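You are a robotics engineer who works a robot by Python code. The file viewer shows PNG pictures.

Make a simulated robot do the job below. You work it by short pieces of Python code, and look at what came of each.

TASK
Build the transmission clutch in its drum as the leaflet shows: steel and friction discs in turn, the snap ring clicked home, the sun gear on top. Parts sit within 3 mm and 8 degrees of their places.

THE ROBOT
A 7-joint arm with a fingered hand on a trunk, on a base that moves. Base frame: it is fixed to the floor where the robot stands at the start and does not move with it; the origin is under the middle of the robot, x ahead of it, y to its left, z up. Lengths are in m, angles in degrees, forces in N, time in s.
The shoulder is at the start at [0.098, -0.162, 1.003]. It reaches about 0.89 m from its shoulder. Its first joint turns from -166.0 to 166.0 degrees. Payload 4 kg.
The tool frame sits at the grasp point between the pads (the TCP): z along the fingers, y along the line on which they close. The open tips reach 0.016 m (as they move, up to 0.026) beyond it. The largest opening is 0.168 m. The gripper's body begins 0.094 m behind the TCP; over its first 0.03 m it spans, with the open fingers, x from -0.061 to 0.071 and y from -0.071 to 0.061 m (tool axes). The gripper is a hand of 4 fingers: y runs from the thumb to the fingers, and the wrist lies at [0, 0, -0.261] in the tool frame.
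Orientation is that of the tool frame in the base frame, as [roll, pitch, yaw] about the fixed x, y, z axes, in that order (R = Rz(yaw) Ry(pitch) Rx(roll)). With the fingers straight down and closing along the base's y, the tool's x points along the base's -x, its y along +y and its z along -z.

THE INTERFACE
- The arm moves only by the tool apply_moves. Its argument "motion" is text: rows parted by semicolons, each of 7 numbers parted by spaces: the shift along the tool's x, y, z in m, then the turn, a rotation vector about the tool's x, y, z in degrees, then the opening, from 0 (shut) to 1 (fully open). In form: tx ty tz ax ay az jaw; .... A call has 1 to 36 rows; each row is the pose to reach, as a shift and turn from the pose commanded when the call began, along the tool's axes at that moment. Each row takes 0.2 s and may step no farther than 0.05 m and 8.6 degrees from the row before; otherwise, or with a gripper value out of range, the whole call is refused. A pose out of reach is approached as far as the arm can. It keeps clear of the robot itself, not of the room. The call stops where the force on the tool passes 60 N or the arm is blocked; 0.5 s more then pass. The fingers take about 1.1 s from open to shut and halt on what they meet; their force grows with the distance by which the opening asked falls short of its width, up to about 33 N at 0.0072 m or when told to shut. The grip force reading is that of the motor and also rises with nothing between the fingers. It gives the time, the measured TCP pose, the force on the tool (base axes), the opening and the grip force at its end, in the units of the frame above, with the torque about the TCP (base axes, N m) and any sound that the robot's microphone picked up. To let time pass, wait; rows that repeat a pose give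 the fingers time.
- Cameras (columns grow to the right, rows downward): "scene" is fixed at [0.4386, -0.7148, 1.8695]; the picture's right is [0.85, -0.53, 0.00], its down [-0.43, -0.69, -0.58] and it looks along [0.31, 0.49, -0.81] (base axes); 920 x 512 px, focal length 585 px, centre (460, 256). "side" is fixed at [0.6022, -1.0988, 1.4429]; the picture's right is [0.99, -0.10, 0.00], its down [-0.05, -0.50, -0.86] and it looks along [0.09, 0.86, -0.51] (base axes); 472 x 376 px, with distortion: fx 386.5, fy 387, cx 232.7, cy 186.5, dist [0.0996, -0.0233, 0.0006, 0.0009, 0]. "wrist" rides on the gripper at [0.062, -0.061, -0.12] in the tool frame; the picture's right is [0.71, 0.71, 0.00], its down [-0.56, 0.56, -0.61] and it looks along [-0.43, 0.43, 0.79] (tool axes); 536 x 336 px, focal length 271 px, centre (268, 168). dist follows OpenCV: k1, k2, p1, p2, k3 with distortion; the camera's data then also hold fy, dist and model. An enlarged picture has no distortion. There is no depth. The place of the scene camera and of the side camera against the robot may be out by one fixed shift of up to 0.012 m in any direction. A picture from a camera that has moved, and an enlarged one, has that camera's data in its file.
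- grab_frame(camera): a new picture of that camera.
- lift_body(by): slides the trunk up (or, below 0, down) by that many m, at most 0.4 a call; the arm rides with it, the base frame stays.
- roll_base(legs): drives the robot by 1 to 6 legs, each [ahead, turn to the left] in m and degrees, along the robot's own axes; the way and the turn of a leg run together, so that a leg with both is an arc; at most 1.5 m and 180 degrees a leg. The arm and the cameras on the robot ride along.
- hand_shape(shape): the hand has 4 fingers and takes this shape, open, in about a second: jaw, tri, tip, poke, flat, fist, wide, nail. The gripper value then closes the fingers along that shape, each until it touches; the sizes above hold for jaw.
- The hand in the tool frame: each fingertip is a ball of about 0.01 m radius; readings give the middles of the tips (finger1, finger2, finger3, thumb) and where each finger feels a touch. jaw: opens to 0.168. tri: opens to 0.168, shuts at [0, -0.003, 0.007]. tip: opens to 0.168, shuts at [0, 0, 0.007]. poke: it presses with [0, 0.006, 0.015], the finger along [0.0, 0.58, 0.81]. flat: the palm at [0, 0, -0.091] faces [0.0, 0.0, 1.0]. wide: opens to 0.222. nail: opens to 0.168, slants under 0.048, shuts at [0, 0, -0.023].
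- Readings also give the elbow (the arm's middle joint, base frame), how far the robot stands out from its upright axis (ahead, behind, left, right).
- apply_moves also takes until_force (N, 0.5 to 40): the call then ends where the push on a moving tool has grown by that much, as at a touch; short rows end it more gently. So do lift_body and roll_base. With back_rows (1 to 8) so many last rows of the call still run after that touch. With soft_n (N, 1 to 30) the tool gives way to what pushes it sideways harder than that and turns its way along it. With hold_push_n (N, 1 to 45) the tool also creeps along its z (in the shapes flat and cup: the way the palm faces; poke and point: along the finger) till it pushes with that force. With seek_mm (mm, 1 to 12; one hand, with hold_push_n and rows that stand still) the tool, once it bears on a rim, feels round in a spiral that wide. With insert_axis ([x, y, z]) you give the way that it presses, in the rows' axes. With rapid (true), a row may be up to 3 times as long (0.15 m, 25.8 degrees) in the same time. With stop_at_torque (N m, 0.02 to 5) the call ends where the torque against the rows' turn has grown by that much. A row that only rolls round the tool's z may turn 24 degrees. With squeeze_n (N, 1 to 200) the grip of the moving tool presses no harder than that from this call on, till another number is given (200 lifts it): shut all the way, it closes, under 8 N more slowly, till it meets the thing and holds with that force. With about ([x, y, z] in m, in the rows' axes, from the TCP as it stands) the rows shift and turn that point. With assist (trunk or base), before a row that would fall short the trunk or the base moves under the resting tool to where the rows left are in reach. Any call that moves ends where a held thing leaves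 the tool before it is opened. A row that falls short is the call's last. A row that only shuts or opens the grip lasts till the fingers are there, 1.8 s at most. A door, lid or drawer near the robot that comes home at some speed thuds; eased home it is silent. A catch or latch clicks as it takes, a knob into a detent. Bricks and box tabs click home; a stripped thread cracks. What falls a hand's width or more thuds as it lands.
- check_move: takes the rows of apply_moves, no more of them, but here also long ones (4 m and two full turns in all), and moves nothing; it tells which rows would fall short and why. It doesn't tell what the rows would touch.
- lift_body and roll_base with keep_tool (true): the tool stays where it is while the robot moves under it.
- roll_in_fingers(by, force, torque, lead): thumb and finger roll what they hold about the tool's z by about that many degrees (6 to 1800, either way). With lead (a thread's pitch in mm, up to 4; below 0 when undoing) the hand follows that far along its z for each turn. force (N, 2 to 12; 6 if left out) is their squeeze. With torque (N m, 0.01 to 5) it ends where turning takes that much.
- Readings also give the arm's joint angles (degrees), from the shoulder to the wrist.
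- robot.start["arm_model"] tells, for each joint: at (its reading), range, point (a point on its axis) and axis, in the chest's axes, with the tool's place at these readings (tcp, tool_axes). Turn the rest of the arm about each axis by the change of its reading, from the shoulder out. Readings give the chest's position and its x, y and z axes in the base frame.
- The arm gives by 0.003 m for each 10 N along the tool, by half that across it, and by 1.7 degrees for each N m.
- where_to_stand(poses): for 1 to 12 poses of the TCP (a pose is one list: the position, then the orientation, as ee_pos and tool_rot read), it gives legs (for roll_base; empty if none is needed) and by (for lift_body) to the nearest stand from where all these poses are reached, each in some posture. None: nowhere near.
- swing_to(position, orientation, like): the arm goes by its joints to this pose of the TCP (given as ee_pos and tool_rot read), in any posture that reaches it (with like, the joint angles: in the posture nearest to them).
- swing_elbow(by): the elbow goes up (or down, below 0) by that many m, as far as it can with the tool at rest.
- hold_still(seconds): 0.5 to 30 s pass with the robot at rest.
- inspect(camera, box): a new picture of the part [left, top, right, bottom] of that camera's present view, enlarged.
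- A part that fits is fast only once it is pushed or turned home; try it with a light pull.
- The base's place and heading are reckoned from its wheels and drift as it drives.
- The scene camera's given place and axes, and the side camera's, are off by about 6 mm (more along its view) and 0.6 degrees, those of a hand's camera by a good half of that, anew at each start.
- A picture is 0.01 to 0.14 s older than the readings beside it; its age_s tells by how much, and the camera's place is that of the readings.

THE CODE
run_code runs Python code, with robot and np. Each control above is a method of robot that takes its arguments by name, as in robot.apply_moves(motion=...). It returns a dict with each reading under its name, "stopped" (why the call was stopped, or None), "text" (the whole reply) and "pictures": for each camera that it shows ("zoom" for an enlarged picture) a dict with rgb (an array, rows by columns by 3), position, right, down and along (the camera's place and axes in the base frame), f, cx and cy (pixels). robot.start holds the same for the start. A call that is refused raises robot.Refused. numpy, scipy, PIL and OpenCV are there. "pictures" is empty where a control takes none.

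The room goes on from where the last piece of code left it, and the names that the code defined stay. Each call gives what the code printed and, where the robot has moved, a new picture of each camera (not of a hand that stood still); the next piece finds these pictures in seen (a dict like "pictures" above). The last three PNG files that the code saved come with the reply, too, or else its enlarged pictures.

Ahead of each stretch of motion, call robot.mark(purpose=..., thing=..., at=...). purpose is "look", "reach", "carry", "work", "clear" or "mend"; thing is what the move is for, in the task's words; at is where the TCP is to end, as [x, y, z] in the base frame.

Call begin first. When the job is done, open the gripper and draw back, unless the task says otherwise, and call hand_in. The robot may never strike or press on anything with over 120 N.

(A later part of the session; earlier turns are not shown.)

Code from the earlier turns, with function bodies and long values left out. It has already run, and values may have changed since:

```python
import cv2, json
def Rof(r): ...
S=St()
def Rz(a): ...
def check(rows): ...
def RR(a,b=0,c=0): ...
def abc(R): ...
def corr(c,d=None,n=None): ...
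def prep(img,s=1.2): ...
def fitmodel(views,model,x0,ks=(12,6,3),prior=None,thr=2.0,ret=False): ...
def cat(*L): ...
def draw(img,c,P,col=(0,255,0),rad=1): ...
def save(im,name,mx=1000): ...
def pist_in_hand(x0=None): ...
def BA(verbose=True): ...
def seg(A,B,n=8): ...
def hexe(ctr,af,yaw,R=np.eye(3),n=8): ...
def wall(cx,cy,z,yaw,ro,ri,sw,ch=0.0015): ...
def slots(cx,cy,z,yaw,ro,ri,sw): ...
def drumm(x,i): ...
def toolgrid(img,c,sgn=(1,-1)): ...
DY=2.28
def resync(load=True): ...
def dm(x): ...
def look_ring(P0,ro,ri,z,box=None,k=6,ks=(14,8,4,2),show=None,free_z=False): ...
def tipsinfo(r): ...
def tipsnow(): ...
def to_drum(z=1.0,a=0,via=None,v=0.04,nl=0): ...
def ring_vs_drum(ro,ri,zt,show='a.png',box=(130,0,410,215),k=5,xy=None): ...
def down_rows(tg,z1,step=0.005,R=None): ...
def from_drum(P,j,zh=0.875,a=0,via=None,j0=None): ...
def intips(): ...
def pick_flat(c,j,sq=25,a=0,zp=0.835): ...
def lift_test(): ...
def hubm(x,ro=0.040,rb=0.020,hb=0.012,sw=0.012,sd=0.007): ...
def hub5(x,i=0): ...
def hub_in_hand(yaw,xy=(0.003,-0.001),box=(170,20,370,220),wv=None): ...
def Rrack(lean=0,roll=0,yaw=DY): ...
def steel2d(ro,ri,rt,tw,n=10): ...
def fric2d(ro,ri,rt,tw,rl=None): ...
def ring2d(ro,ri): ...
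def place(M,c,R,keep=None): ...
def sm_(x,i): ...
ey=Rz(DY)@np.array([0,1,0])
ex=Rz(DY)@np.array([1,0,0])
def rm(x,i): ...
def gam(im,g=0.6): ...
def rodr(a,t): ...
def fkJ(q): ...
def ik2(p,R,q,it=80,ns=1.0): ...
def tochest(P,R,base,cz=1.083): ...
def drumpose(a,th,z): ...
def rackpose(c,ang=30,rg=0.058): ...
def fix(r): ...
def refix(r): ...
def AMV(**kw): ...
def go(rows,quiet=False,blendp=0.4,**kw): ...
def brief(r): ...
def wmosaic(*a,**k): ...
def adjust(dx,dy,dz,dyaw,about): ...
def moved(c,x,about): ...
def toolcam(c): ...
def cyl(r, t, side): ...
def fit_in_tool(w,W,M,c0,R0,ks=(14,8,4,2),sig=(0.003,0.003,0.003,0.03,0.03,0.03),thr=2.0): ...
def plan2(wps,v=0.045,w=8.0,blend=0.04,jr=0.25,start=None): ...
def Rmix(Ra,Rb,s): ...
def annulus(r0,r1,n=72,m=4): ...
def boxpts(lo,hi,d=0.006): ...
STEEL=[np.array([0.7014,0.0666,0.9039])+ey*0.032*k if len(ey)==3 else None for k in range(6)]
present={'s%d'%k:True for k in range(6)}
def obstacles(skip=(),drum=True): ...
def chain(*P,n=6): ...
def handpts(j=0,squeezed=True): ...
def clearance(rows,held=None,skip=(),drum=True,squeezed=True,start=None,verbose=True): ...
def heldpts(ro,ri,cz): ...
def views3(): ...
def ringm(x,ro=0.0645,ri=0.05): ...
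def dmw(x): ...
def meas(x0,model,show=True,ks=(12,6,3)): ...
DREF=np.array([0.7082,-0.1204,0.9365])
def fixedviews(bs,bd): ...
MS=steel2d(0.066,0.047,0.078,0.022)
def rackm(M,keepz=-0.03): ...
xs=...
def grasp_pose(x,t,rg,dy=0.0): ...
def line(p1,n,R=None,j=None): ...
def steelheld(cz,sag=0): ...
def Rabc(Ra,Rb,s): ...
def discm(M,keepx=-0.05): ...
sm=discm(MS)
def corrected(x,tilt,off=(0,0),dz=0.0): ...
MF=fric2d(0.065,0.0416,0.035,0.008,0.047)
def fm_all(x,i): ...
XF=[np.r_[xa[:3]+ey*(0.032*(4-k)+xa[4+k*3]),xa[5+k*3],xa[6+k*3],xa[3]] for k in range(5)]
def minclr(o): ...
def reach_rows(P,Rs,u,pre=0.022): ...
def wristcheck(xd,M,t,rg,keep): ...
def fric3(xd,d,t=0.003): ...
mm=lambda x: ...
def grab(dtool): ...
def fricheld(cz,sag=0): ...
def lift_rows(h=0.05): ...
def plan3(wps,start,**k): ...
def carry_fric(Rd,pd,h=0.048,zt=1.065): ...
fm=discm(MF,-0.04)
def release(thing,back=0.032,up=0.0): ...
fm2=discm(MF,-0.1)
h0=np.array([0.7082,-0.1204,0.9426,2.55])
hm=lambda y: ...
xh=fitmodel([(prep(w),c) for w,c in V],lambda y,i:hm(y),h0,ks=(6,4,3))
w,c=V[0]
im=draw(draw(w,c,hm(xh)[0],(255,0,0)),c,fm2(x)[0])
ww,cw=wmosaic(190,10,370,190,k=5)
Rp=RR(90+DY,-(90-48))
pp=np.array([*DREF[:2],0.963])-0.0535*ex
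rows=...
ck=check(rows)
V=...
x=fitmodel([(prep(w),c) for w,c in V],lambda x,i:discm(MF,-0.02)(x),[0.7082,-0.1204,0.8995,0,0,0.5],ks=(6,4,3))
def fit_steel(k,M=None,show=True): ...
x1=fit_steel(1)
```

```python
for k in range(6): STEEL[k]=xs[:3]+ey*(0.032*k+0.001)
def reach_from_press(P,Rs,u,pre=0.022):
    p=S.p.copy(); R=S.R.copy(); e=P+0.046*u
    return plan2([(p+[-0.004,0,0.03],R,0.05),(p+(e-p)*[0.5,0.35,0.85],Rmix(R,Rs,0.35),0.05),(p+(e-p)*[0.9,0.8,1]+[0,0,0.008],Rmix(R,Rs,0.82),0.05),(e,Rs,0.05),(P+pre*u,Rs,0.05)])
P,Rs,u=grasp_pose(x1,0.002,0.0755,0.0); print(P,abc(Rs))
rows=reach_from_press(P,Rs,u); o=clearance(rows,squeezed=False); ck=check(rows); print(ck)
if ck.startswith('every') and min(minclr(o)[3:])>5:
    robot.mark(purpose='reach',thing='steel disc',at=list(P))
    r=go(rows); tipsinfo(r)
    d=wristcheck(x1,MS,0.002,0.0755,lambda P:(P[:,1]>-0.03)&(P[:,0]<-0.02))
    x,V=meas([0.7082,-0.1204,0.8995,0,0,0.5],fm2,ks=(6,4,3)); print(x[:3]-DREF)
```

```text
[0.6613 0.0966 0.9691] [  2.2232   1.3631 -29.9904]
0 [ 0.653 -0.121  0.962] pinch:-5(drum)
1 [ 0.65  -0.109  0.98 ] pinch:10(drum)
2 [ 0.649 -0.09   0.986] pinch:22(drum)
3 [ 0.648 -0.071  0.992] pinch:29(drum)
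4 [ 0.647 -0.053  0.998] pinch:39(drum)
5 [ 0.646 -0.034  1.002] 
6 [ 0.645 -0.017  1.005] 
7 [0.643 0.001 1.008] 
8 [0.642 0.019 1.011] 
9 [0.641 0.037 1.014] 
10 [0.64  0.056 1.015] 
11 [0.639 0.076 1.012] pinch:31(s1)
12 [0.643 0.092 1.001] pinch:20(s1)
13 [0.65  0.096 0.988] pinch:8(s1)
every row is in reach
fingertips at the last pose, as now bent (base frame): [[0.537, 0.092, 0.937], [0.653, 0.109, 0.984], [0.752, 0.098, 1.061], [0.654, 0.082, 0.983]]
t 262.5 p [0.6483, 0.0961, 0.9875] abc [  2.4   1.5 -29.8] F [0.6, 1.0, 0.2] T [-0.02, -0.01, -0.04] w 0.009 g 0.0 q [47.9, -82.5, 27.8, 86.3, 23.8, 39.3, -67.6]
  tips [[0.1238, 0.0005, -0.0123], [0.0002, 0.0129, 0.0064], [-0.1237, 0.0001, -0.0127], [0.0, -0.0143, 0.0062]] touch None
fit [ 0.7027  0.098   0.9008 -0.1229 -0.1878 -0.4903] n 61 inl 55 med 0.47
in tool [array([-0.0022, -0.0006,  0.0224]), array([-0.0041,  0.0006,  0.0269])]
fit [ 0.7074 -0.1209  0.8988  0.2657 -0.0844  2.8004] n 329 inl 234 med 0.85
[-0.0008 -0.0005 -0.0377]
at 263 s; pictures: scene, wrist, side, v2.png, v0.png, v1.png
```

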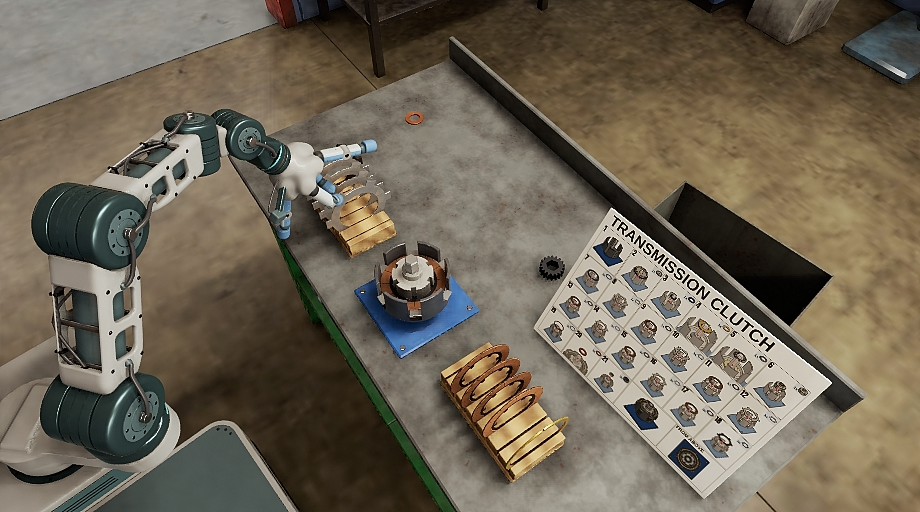

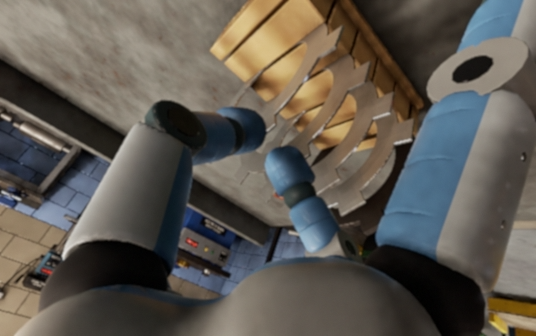

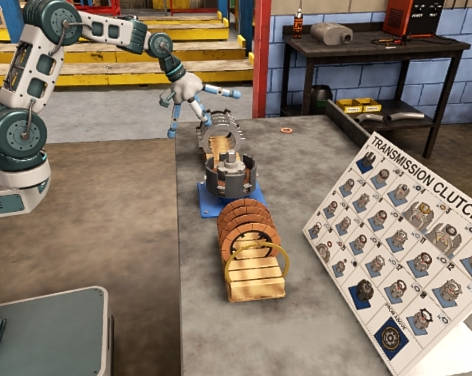

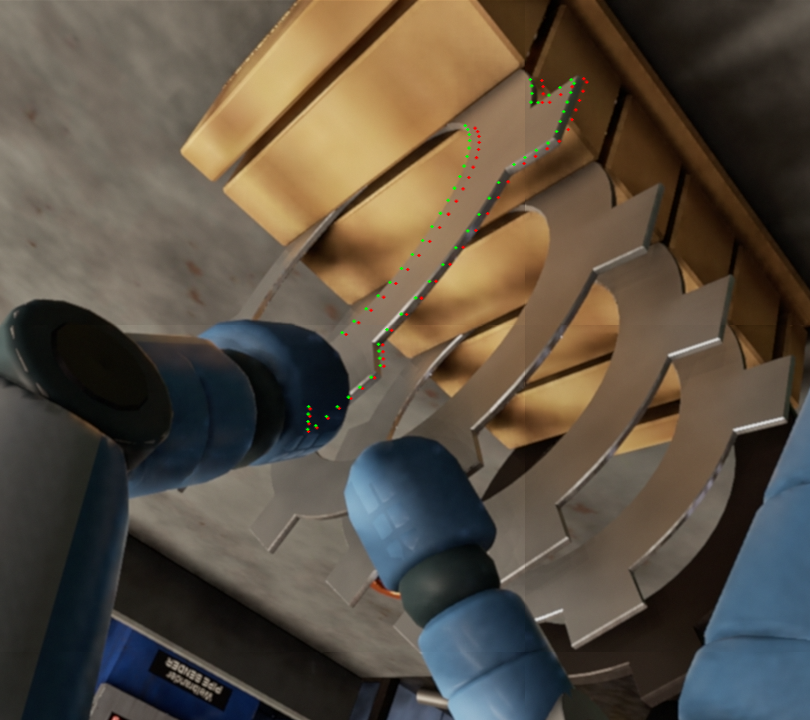

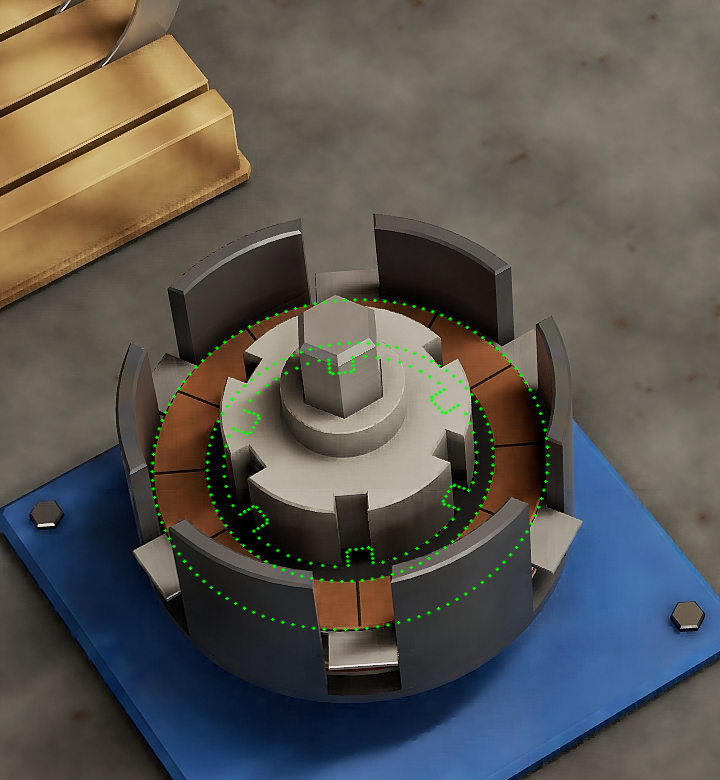

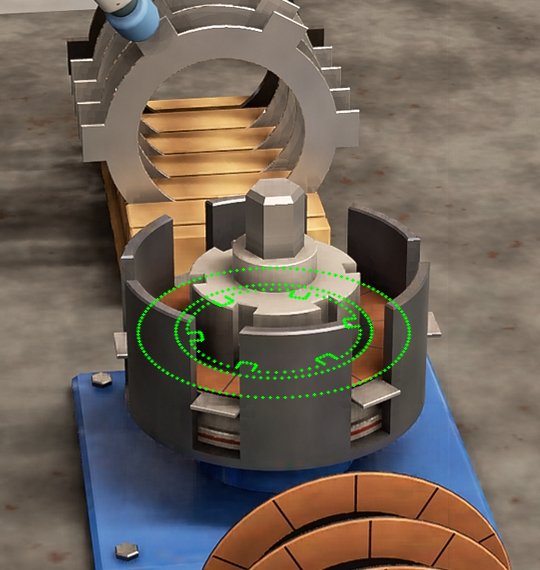

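```python
def gripped(r):
    t=r.get('touch'); return (not r['stopped']) and r['grip_force']>25 and t is not None and t[1] is not None and t[3] is not None
def carry_steel(Rd,pd,h=0.056):
    L=lift_rows(h); p,R,_=L[-1]; Y=lambda s:p[1]+(pd[1]-p[1])*s
    wp=[([p[0]-0.012,p[1]-0.014,1.076],Rabc(R,Rd,0.3),0),([0.64,Y(0.36),1.085],Rabc(R,Rd,0.6),0),([0.635,Y(0.7),1.063],Rabc(R,Rd,0.87),0),(pd+[0,0,0.04],Rd,0),(pd,Rd,0)]
    return L+plan3(wp,L[-1],blend=0.04)
r=grab([-0.002,-0.0006,0.0226])
if gripped(r):
    present['s1']=False
    Rd=Rz(2.3)@RR(90+DY,-88); pd=np.array([*DREF[:2],0.977])-0.0755*ex+[0,0.0005,0]
    rows=carry_steel(Rd,pd); o=clearance(rows,steelheld(0.0766,8),verbose=False); ck=check(rows); print(minclr(o),ck)
    if ck.startswith('every') and min(minclr(o)[5:])>8:
        robot.mark(purpose='carry',thing='steel disc',at=[0.633,-0.123,0.927])
        r=go(rows); tipsinfo(r)
        x,V=meas([0.708,-0.1204,0.963,11.5,0,0],sm,ks=(16,10,6,3)); print(x[:3]-DREF)
```

```text
t 263.9 p [0.6625, 0.0968, 0.9686] abc [  2.4   1.4 -29.8] F [0.4, -1.2, -0.4] T [0.0, -0.02, 0.0] w 0.009 g 0.0 q [47.3, -80.3, 30.9, 85.3, 22.2, 37.2, -67.5]
  tips [[0.1238, 0.0005, -0.0123], [0.0002, 0.0129, 0.0064], [-0.1237, 0.0001, -0.0127], [0.0, -0.0143, 0.0062]] touch None
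None
t 265.0 p [0.6623, 0.0969, 0.9682] abc [  2.5   1.4 -29.6] F [-0.5, -0.3, 0.7] T [0.01, 0.02, 0.03] w 0.0019 g 33.5 q [47.4, -80.3, 31.0, 85.3, 22.2, 37.1, -67.4]
  extra {'mean force': [-0.31, 0.09, -0.1]}
  tips [[0.1182, -0.0001, -0.007], [-0.0011, 0.0064, 0.0048], [-0.118, -0.0006, -0.0071], [0.0, -0.0062, 0.005]] touch [None, [0.0005, 0.0004, 0.0055], None, [-0.0006, -0.001, 0.0051]]
[0, 0, 0, 2, 14, 19, 21, 23, 28, 37, 45, 38, 40, 38, 31, 31, 38, 42, 34, 24, 13] every row is in reach
fingertips at the last pose, as now bent (base frame): [[0.635, -0.241, 0.978], [0.638, -0.123, 0.971], [0.617, -0.006, 0.978], [0.638, -0.123, 0.985]]
t 269.9 p [0.6329, -0.1254, 0.978] abc [103.  -88.    8.5] F [0.6, -0.9, -1.7] T [-0.01, 0.1, -0.01] w 0.0021 g 32.9 q [92.4, -116.1, 52.6, 119.3, 71.5, -59.8, -110.3]
  tips [[0.0981, 0.0, 0.0044], [-0.0011, 0.0064, 0.0048], [-0.0972, -0.0001, 0.0049], [0.0, -0.0062, 0.005]] touch [None, [0.0006, 0.0011, 0.0068], None, [0.0001, -0.0024, 0.0039]]
fit [ 0.7055 -0.123   0.9643 11.8937  0.1629  0.0673] n 367 inl 350 med 0.44
[-0.0027 -0.0026  0.0278]
at 270 s; pictures: scene, wrist, side, v0.png, v1.png
```

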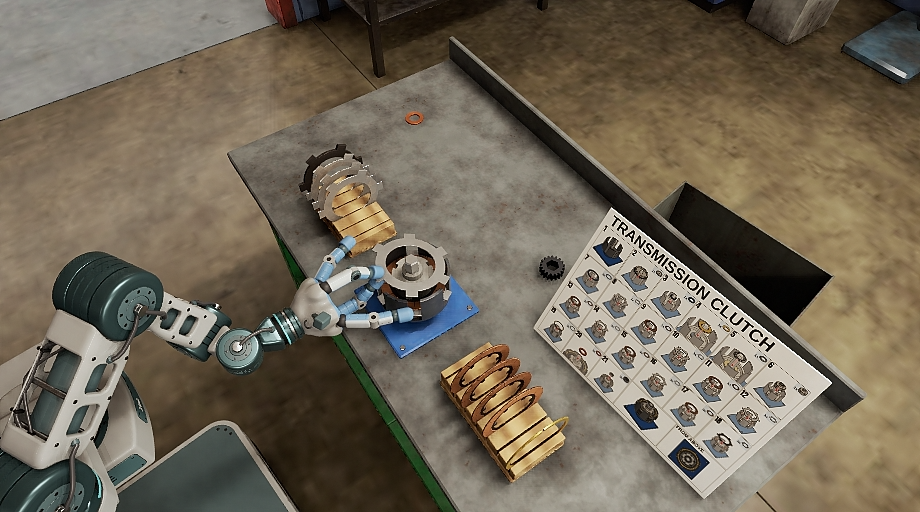

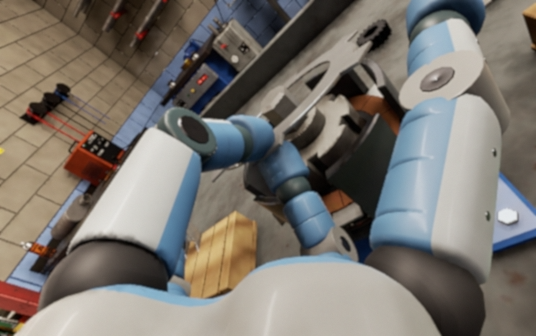

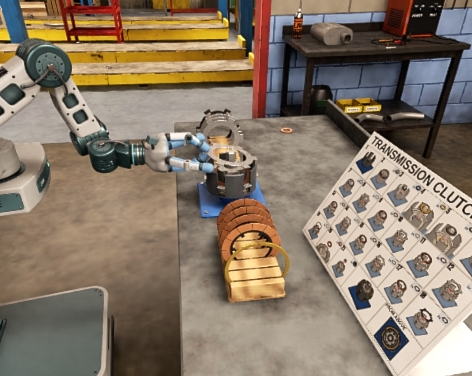

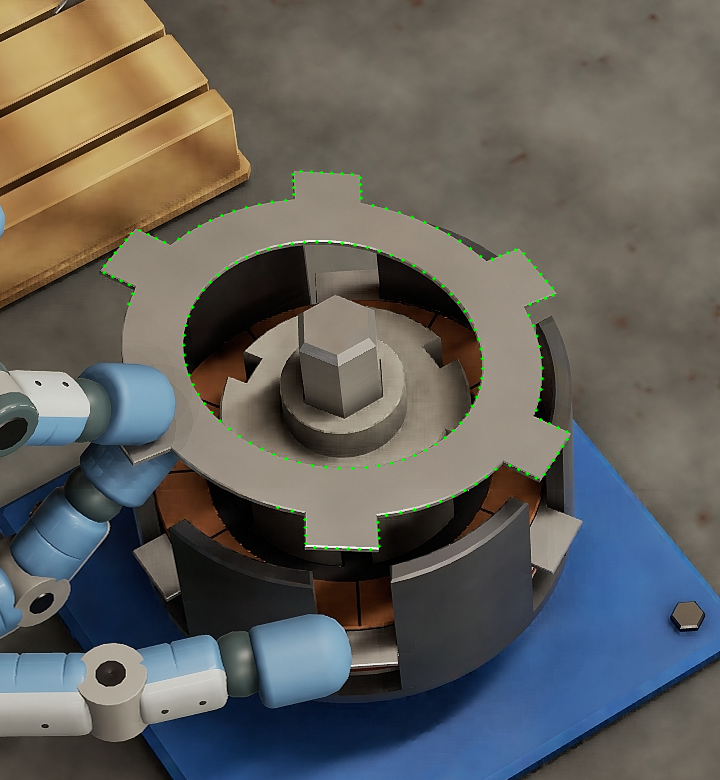

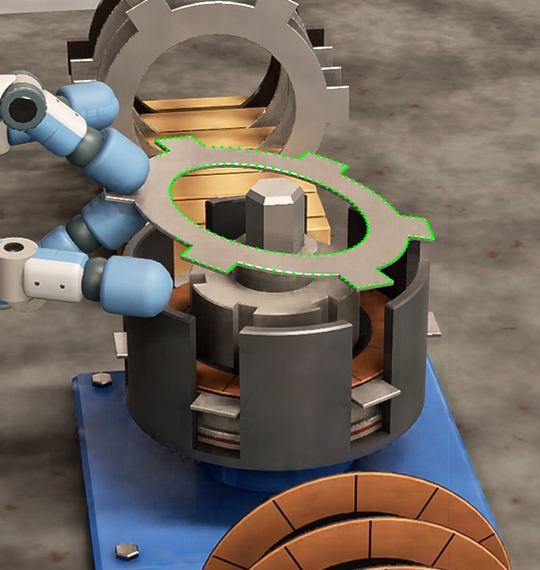

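```python
def trim(x,tilt,zc,gain=(1,1),yaw=0.0,off=(0,0),n=2):
    o=(x[:2]-DREF[:2]-off)*(1-np.array(gain))+off
    p1,R1,pn=corrected(x,tilt,o,zc-x[2])
    if yaw:
        c=np.array([*DREF[:2],0]); p1=Rz(yaw)@(p1-c)+c; R1=Rz(yaw)@R1
    mid=p1.copy(); mid[2]=S.p[2]+(p1[2]-S.p[2])*0.4
    rows=[(mid,Rmix(S.R,R1,0.8),0),(p1,R1,0)] if n==2 else [(mid,Rmix(S.R,R1,0.8),0)]+[(mid+(p1-mid)*k/(n-1),R1,0) for k in range(1,n)]
    return rows
r=go(trim(x,11.3,0.954,(0.9,0.55)))
x,V=meas([0.708,-0.1204,0.954,11.5,0,0],sm,ks=(8,5,3)); print(x[:3]-DREF)
```

```text
t 270.7 p [0.6367, -0.1232, 0.9673] abc [ 98.1 -88.5   3.8] F [-0.9, 0.3, -0.4] T [0.0, 0.07, 0.02] w 0.0021 g 32.5 q [93.5, -117.0, 56.1, 115.9, 72.5, -60.2, -109.2]
fit [ 0.7088 -0.1208  0.9537 11.6078  0.3677  0.3629] n 366 inl 339 med 0.49
[ 0.0006 -0.0004  0.0172]
at 271 s; pictures: scene, wrist, side, v0.png, v1.png
```

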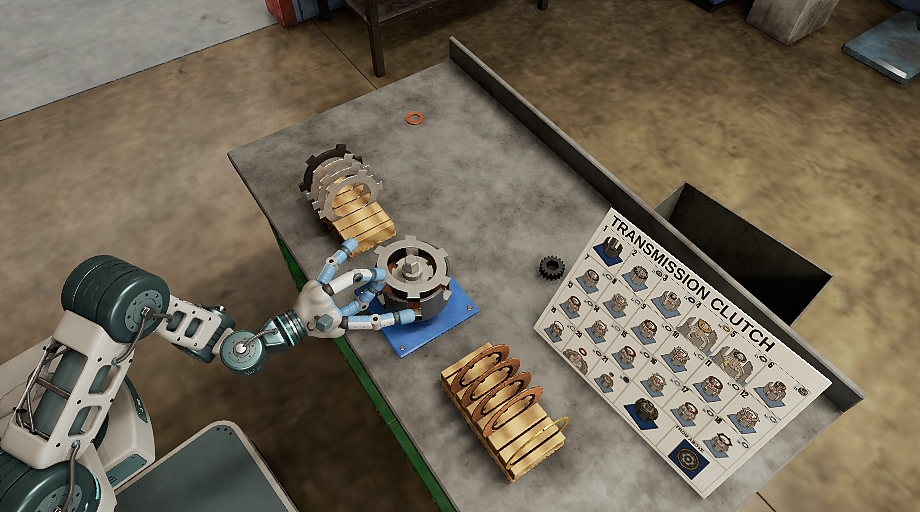

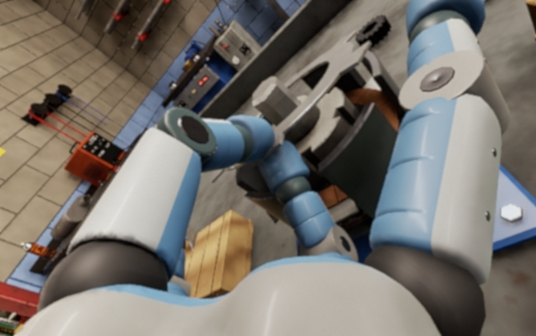

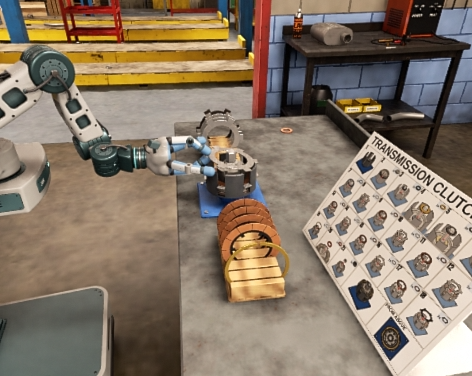

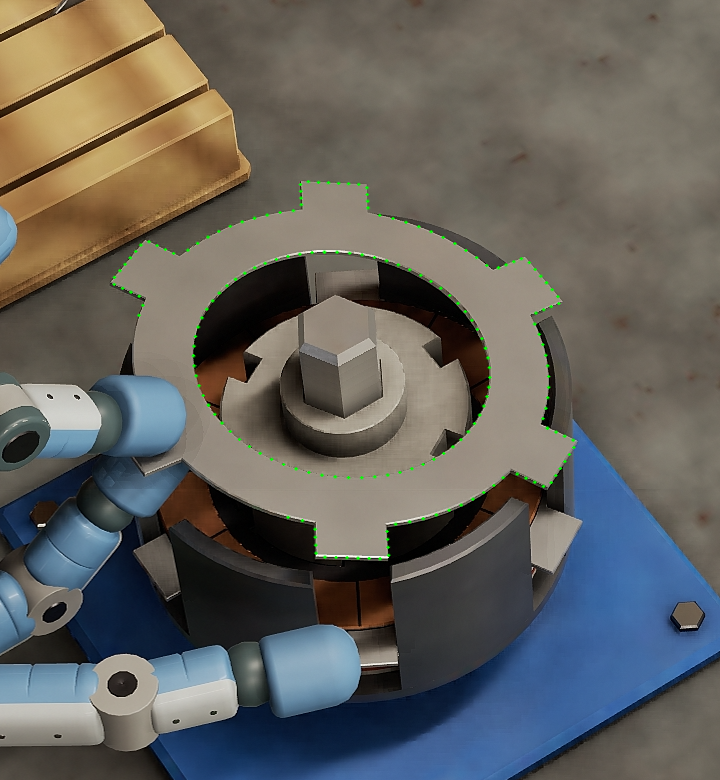

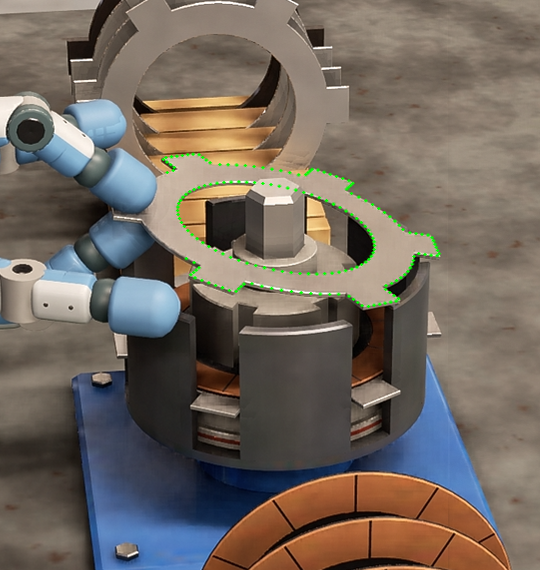

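```python
def lower(x,z1,gain=0.8,off=(0,0),yaw=0.0,f=4):
    o=(x[:2]-DREF[:2]-off)*(1-gain)+off
    p1,R1,pn=corrected(x,x[3],o,0)
    if yaw:
        c=np.array([*DREF[:2],0]); p1=Rz(yaw)@(p1-c)+c; R1=Rz(yaw)@R1
    r=go(down_rows(p1[:2],z1,0.005,R=R1),until_force=f); tipsinfo(r); print(r['stopped']); return r
r=lower(x,0.925,off=(-0.0002,0))
x,V=meas([0.708,-0.1204,r['ee_pos'][2]-0.0125,11,0,0],sm,ks=(8,5,3)); print(x[:3]-DREF)
if r['ee_pos'][2]<0.930 and abs(x[3]-11)<2.5 and abs(x[4])<1.5:
    r=release('steel disc',0.03,0.003)
    x,V=meas([0.708,-0.1204,0.901,0,0,0],discm(MS,-0.1),ks=(8,4,3)); print(x[:3]-DREF)
```

```text
t 272.9 p [0.6352, -0.1213, 0.9247] abc [110.3 -88.5  15.9] F [0.0, -1.3, -1.4] T [0.0, 0.04, -0.01] w 0.0021 g 33.4 q [99.6, -121.9, 68.4, 104.2, 73.2, -61.6, -108.7]
  tips [[0.0981, 0.0, 0.0044], [-0.0011, 0.0064, 0.0048], [-0.0972, -0.0001, 0.0049], [0.0, -0.0062, 0.005]] touch [None, [-0.0001, 0.001, 0.0063], None, [-0.0002, -0.0015, 0.0034]]
None
fit [ 0.7081 -0.1198  0.9134 10.7881  0.1985  0.0506] n 272 inl 234 med 0.48
[-0.0001  0.0006 -0.0231]
t 274.4 p [0.604, -0.1225, 0.9322] abc [131.2 -88.5  36.9] F [-0.7, -0.2, 0.6] T [0.0, 0.0, -0.02] w 0.0085 g 0.1 q [109.5, -131.6, 69.1, 104.1, 74.2, -61.8, -108.0]
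  tips [[0.1101, 0.0004, -0.0027], [-0.0002, 0.0118, 0.0062], [-0.1105, -0.0001, -0.0034], [-0.0006, -0.0118, 0.0063]] touch None
None
fit [ 0.7084 -0.1202  0.9011  0.2182  0.1679  0.2491] n 286 inl 233 med 0.49
[ 0.0002  0.0002 -0.0354]
at 274 s; pictures: scene, wrist, side, v0.png, v1.png
```

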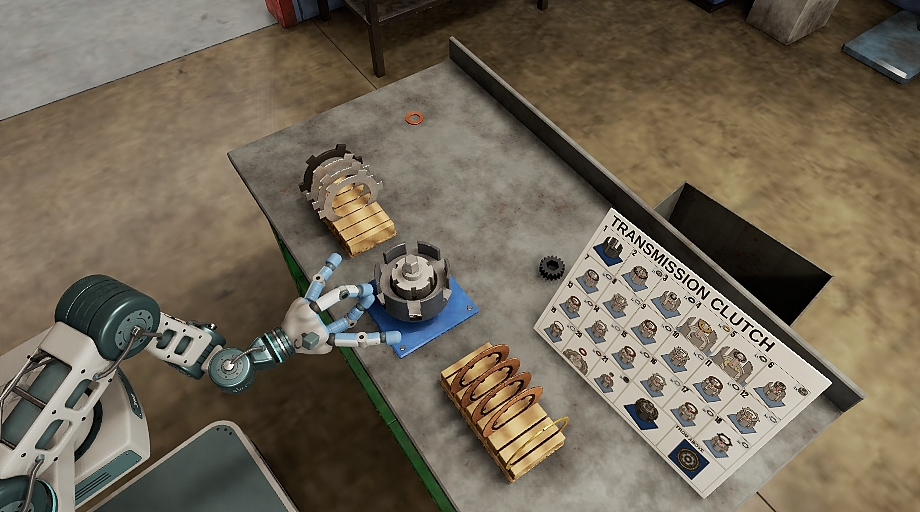

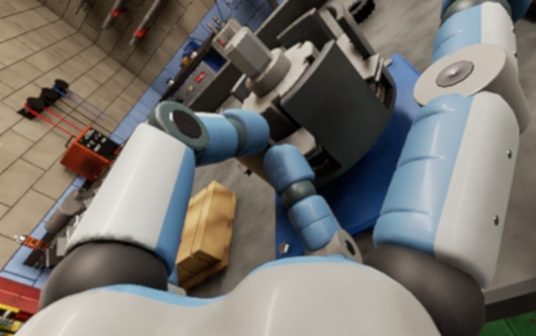

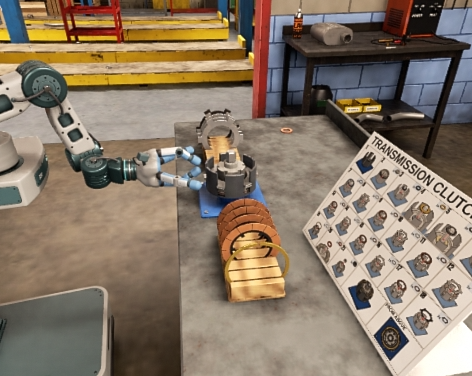

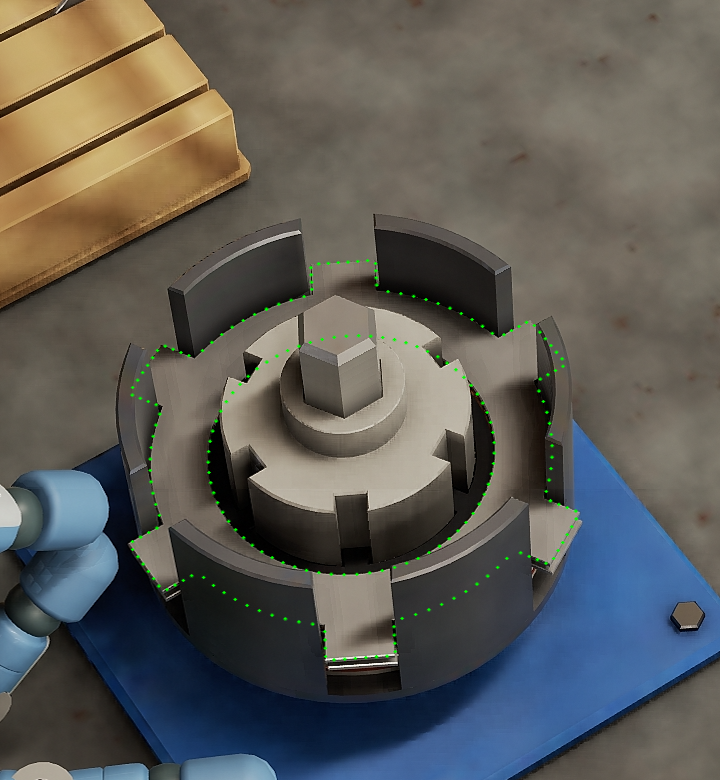

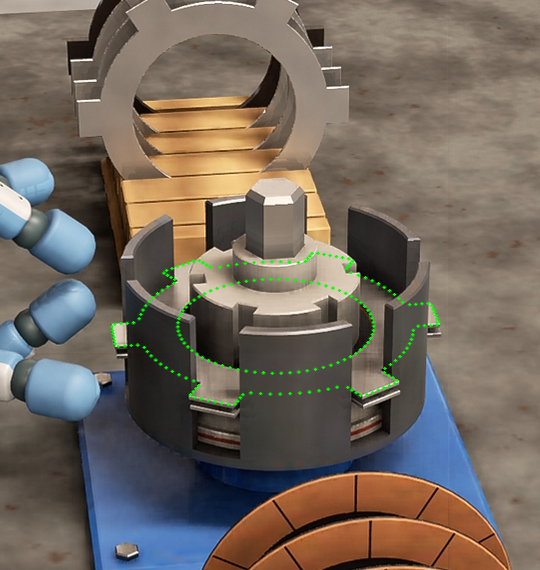

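```python
def fric_wrist(k,show=True):
    ww,cw=wmosaic(200,0,350,150,k=6); cwc=corr(cw); Rt=Rof(S.r)
    mm=lambda x:cat(*[fric3(XF[i],Rt@x) for i in (k,k+1) if i<5])
    x0=np.array([0,-0.002,0])
    xw=fitmodel([(prep(ww,2),cwc)],lambda x,i:mm(x),x0,ks=(16,8,5),prior=lambda x:(x-x0)/np.array([.0007,.003,.0007]),thr=1.0)
    save(draw(draw(ww,cwc,mm(xw*0)[0],(255,0,0)),cwc,mm(xw)[0]),'v2.png'); return xw
RGF=0.0672
P,Rs,u=grasp_pose(XF[1],0.003,RGF,0.0); print(P,abc(Rs))
rows=reach_rows(P,Rs,u,0.02); o=clearance(rows,squeezed=False,verbose=False); ck=check(rows); print(minclr(o),ck)
if ck.startswith('every') and min(minclr(o))>5:
    robot.mark(purpose='reach',thing='friction disc',at=list(P))
    r=go(rows); tipsinfo(r)
    d0=Rof(r).T@(P-np.array(r['ee_pos'])); xw=fric_wrist(1); print(d0,d0+xw)
```

```text
[ 0.6846 -0.3469  0.9522] [  2.4347  -0.2952 -29.2111]
[14, 16, 18, 23, 28, 34, 42, 52, 63, 76, 77, 65, 51, 39, 22, 10] every row is in reach
fingertips at the last pose, as now bent (base frame): [[0.577, -0.351, 0.917], [0.677, -0.335, 0.964], [0.77, -0.343, 1.026], [0.678, -0.359, 0.964]]
t 278.2 p [0.6734, -0.3475, 0.9678] abc [  2.4  -0.1 -29.1] F [0.2, 0.2, -0.4] T [0.03, 0.06, -0.02] w 0.0091 g 0.0 q [82.4, -57.4, 35.1, 82.4, -10.5, 34.2, -100.1]
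  tips [[0.1242, 0.001, -0.0141], [0.0002, 0.0143, 0.0052], [-0.1244, 0.0005, -0.0135], [0.0001, -0.013, 0.0069]] touch None
fit [-0.0014 -0.0014  0.0012] n 142 inl 85 med 1.05
[-0.0022  0.0002  0.0191] [-0.0036 -0.0012  0.0203]
at 278 s; pictures: scene, wrist, side, v2.png
```

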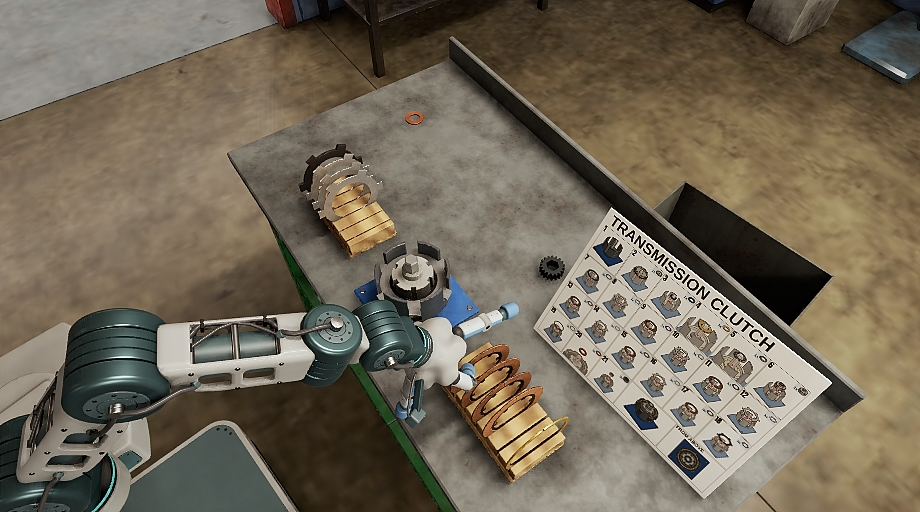

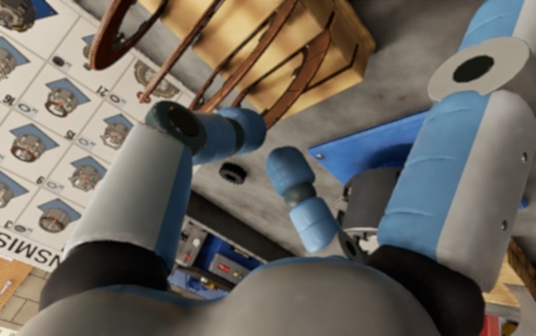

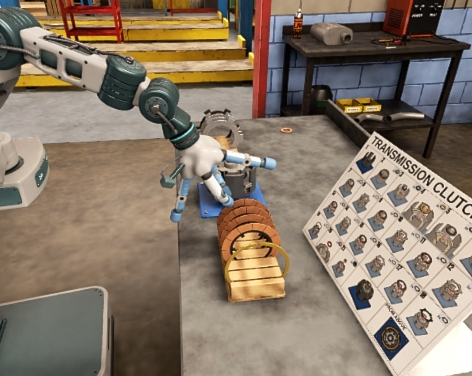

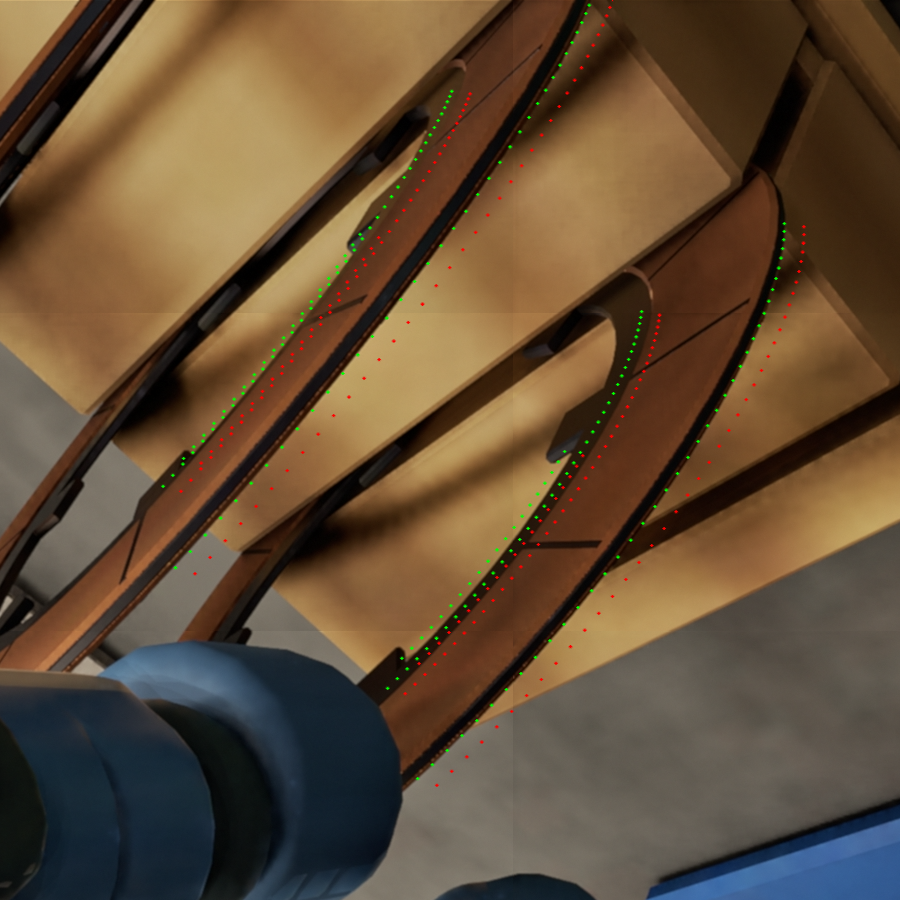

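```python
def do_carry_fric(k,zt=1.06):
    present['f%d'%k]=False
    Rd=Rz(2.7)@RR(90+DY,-82); pd=np.array([*DREF[:2],0.976])-0.065*ex+[0,-0.0012,0]
    rows=carry_fric(Rd,pd,h=0.05,zt=zt); o=clearance(rows,fricheld(0.066,2),verbose=False); ck=check(rows); print(minclr(o),ck)
    if ck.startswith('every') and min(minclr(o)[4:])>5:
        robot.mark(purpose='carry',thing='friction disc',at=[0.644,-0.123,0.93])
        r=go(rows); tipsinfo(r)
        x,V=meas([0.708,-0.1204,0.967,9,0,0],fm,ks=(16,10,6,3)); print(x[:3]-DREF, 'TCP r',np.linalg.norm(x[:3]-[0,0,0.0015]-r['ee_pos'])); return x
r=grab([-0.0015,-0.0004,0.0187])
if gripped(r): x=do_carry_fric(1)
```

```text
t 279.6 p [0.6844, -0.3481, 0.9526] abc [  2.3  -0.2 -29.2] F [0.3, -0.3, 0.3] T [0.0, 0.02, 0.0] w 0.0091 g 0.1 q [81.1, -56.1, 37.8, 81.0, -10.2, 32.8, -100.4]
  tips [[0.1242, 0.001, -0.0141], [0.0002, 0.0143, 0.0052], [-0.1244, 0.0005, -0.0135], [0.0001, -0.013, 0.0069]] touch None
None
t 280.7 p [0.6842, -0.3479, 0.9522] abc [  2.3  -0.2 -29.1] F [-0.3, -0.3, 0.0] T [-0.01, 0.02, 0.06] w 0.0024 g 32.7 q [81.1, -56.1, 37.8, 81.0, -10.2, 32.8, -100.4]
  extra {'mean force': [-0.14, 0.04, 0.16]}
  tips [[0.1178, 0.0001, -0.007], [0.0006, 0.0075, 0.0048], [-0.1185, -0.0001, -0.0077], [-0.0001, -0.0064, 0.005]] touch [None, [-0.0004, 0.0016, 0.0049], None, [-0.0004, -0.0003, 0.0054]]
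[0, 0, 0, 5, 21, 23, 19, 18, 22, 32, 45, 61, 80, 74, 60, 47, 30, 19, 8] every row is in reach
fingertips at the last pose, as now bent (base frame): [[0.647, -0.242, 0.978], [0.648, -0.123, 0.969], [0.627, -0.006, 0.978], [0.65, -0.123, 0.983]]
t 285.1 p [0.6445, -0.1231, 0.9775] abc [ 95.  -81.9  -0. ] F [0.5, -0.5, -1.7] T [0.03, 0.06, -0.01] w 0.0026 g 32.7 q [97.9, -114.9, 45.5, 115.9, 40.0, -55.9, -142.0]
  tips [[0.0972, 0.0003, 0.0054], [0.0006, 0.0075, 0.0048], [-0.0965, -0.0002, 0.0048], [-0.0001, -0.0064, 0.005]] touch [None, [0.0002, 0.0012, 0.0051], None, [-0.0001, -0.0006, 0.0033]]
fit [ 0.7091 -0.1191  0.9671  9.7693 -0.2303  0.1925] n 533 inl 451 med 0.47
[0.0009 0.0013 0.0306] TCP r 0.06584178178922054
at 285 s; pictures: scene, wrist, side, v0.png, v1.png
```

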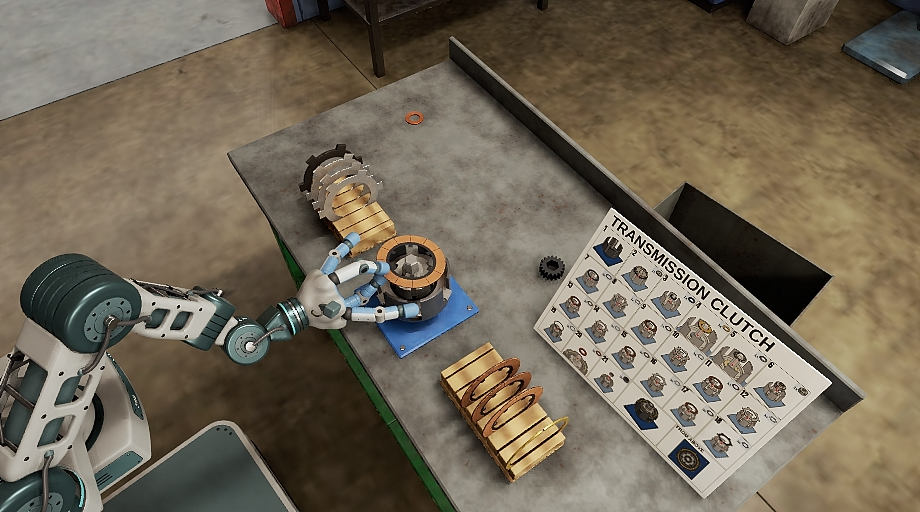

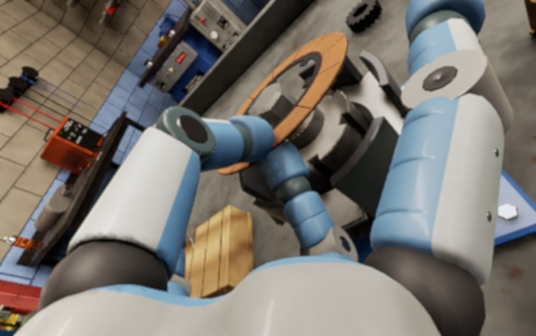

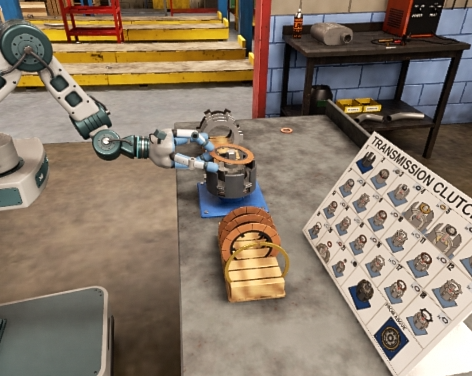

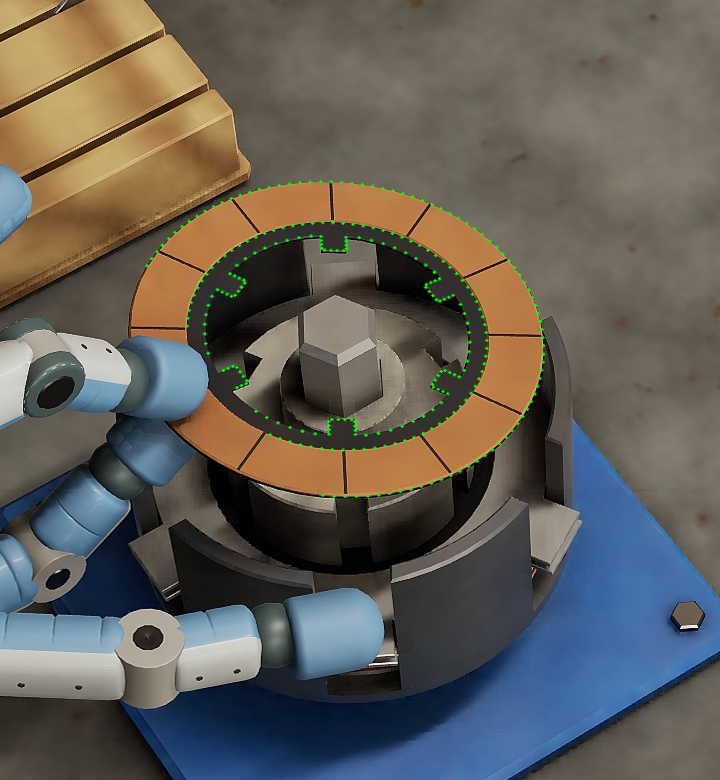

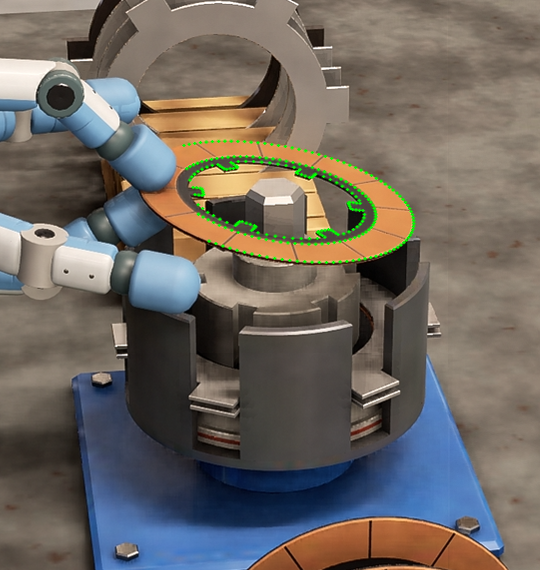

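```python
r=go(trim(x,8.3,0.948,(0.9,0.6),yaw=0.6,n=3),until_force=4); print(r['stopped'])
x,V=meas([0.708,-0.1204,0.948,8.3,0,0.5],fm,ks=(8,5,3)); print(x[:3]-DREF)
if np.abs(x[:2]-DREF[:2]).max()<0.0013:
    r=lower(x,0.925,off=(0.0,0.0),yaw=0.6,f=3.5)
    x,V=meas([0.708,-0.1204,r['ee_pos'][2]-0.009,9,0,0.5],fm,ks=(8,5,3)); print(x[:3]-DREF)
```

```text
t 286.4 p [0.6436, -0.1243, 0.956] abc [ 95.2 -83.5   0. ] F [-0.3, -0.8, -1.3] T [-0.01, 0.1, 0.01] w 0.0026 g 32.5 q [101.0, -117.5, 52.5, 111.3, 43.4, -59.5, -138.4]
None
fit [ 0.7089 -0.1215  0.9472  8.3596 -0.2855  0.5898] n 526 inl 457 med 0.5
[ 0.0007 -0.0011  0.0107]
t 288.4 p [0.6431, -0.1242, 0.9324] abc [ 93.4 -83.6  -1.8] F [0.5, 0.6, -0.8] T [-0.03, 0.09, 0.01] w 0.0025 g 32.9 q [102.7, -119.3, 57.9, 107.5, 45.6, -60.7, -135.6]
  extra {'stopped in row 7': "the force on the tool changed by as much as was asked; the commanded pose now lies on the row's line, as far along as the tool got"}
  tips [[0.0972, 0.0003, 0.0054], [0.0006, 0.0075, 0.0048], [-0.0965, -0.0002, 0.0048], [-0.0001, -0.0064, 0.005]] touch [None, [0.0, 0.0012, 0.0051], None, [0.0004, -0.0025, 0.0043]]
stopped in row 7: the force on the tool changed by as much as was asked; the commanded pose now lies on the row's line, as far along as the tool got
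fit [ 0.7082 -0.1211  0.9239  9.0784  0.2535  0.535 ] n 414 inl 287 med 0.59
[ 0.     -0.0007 -0.0126]
at 288 s; pictures: scene, wrist, side, v0.png, v1.png
```

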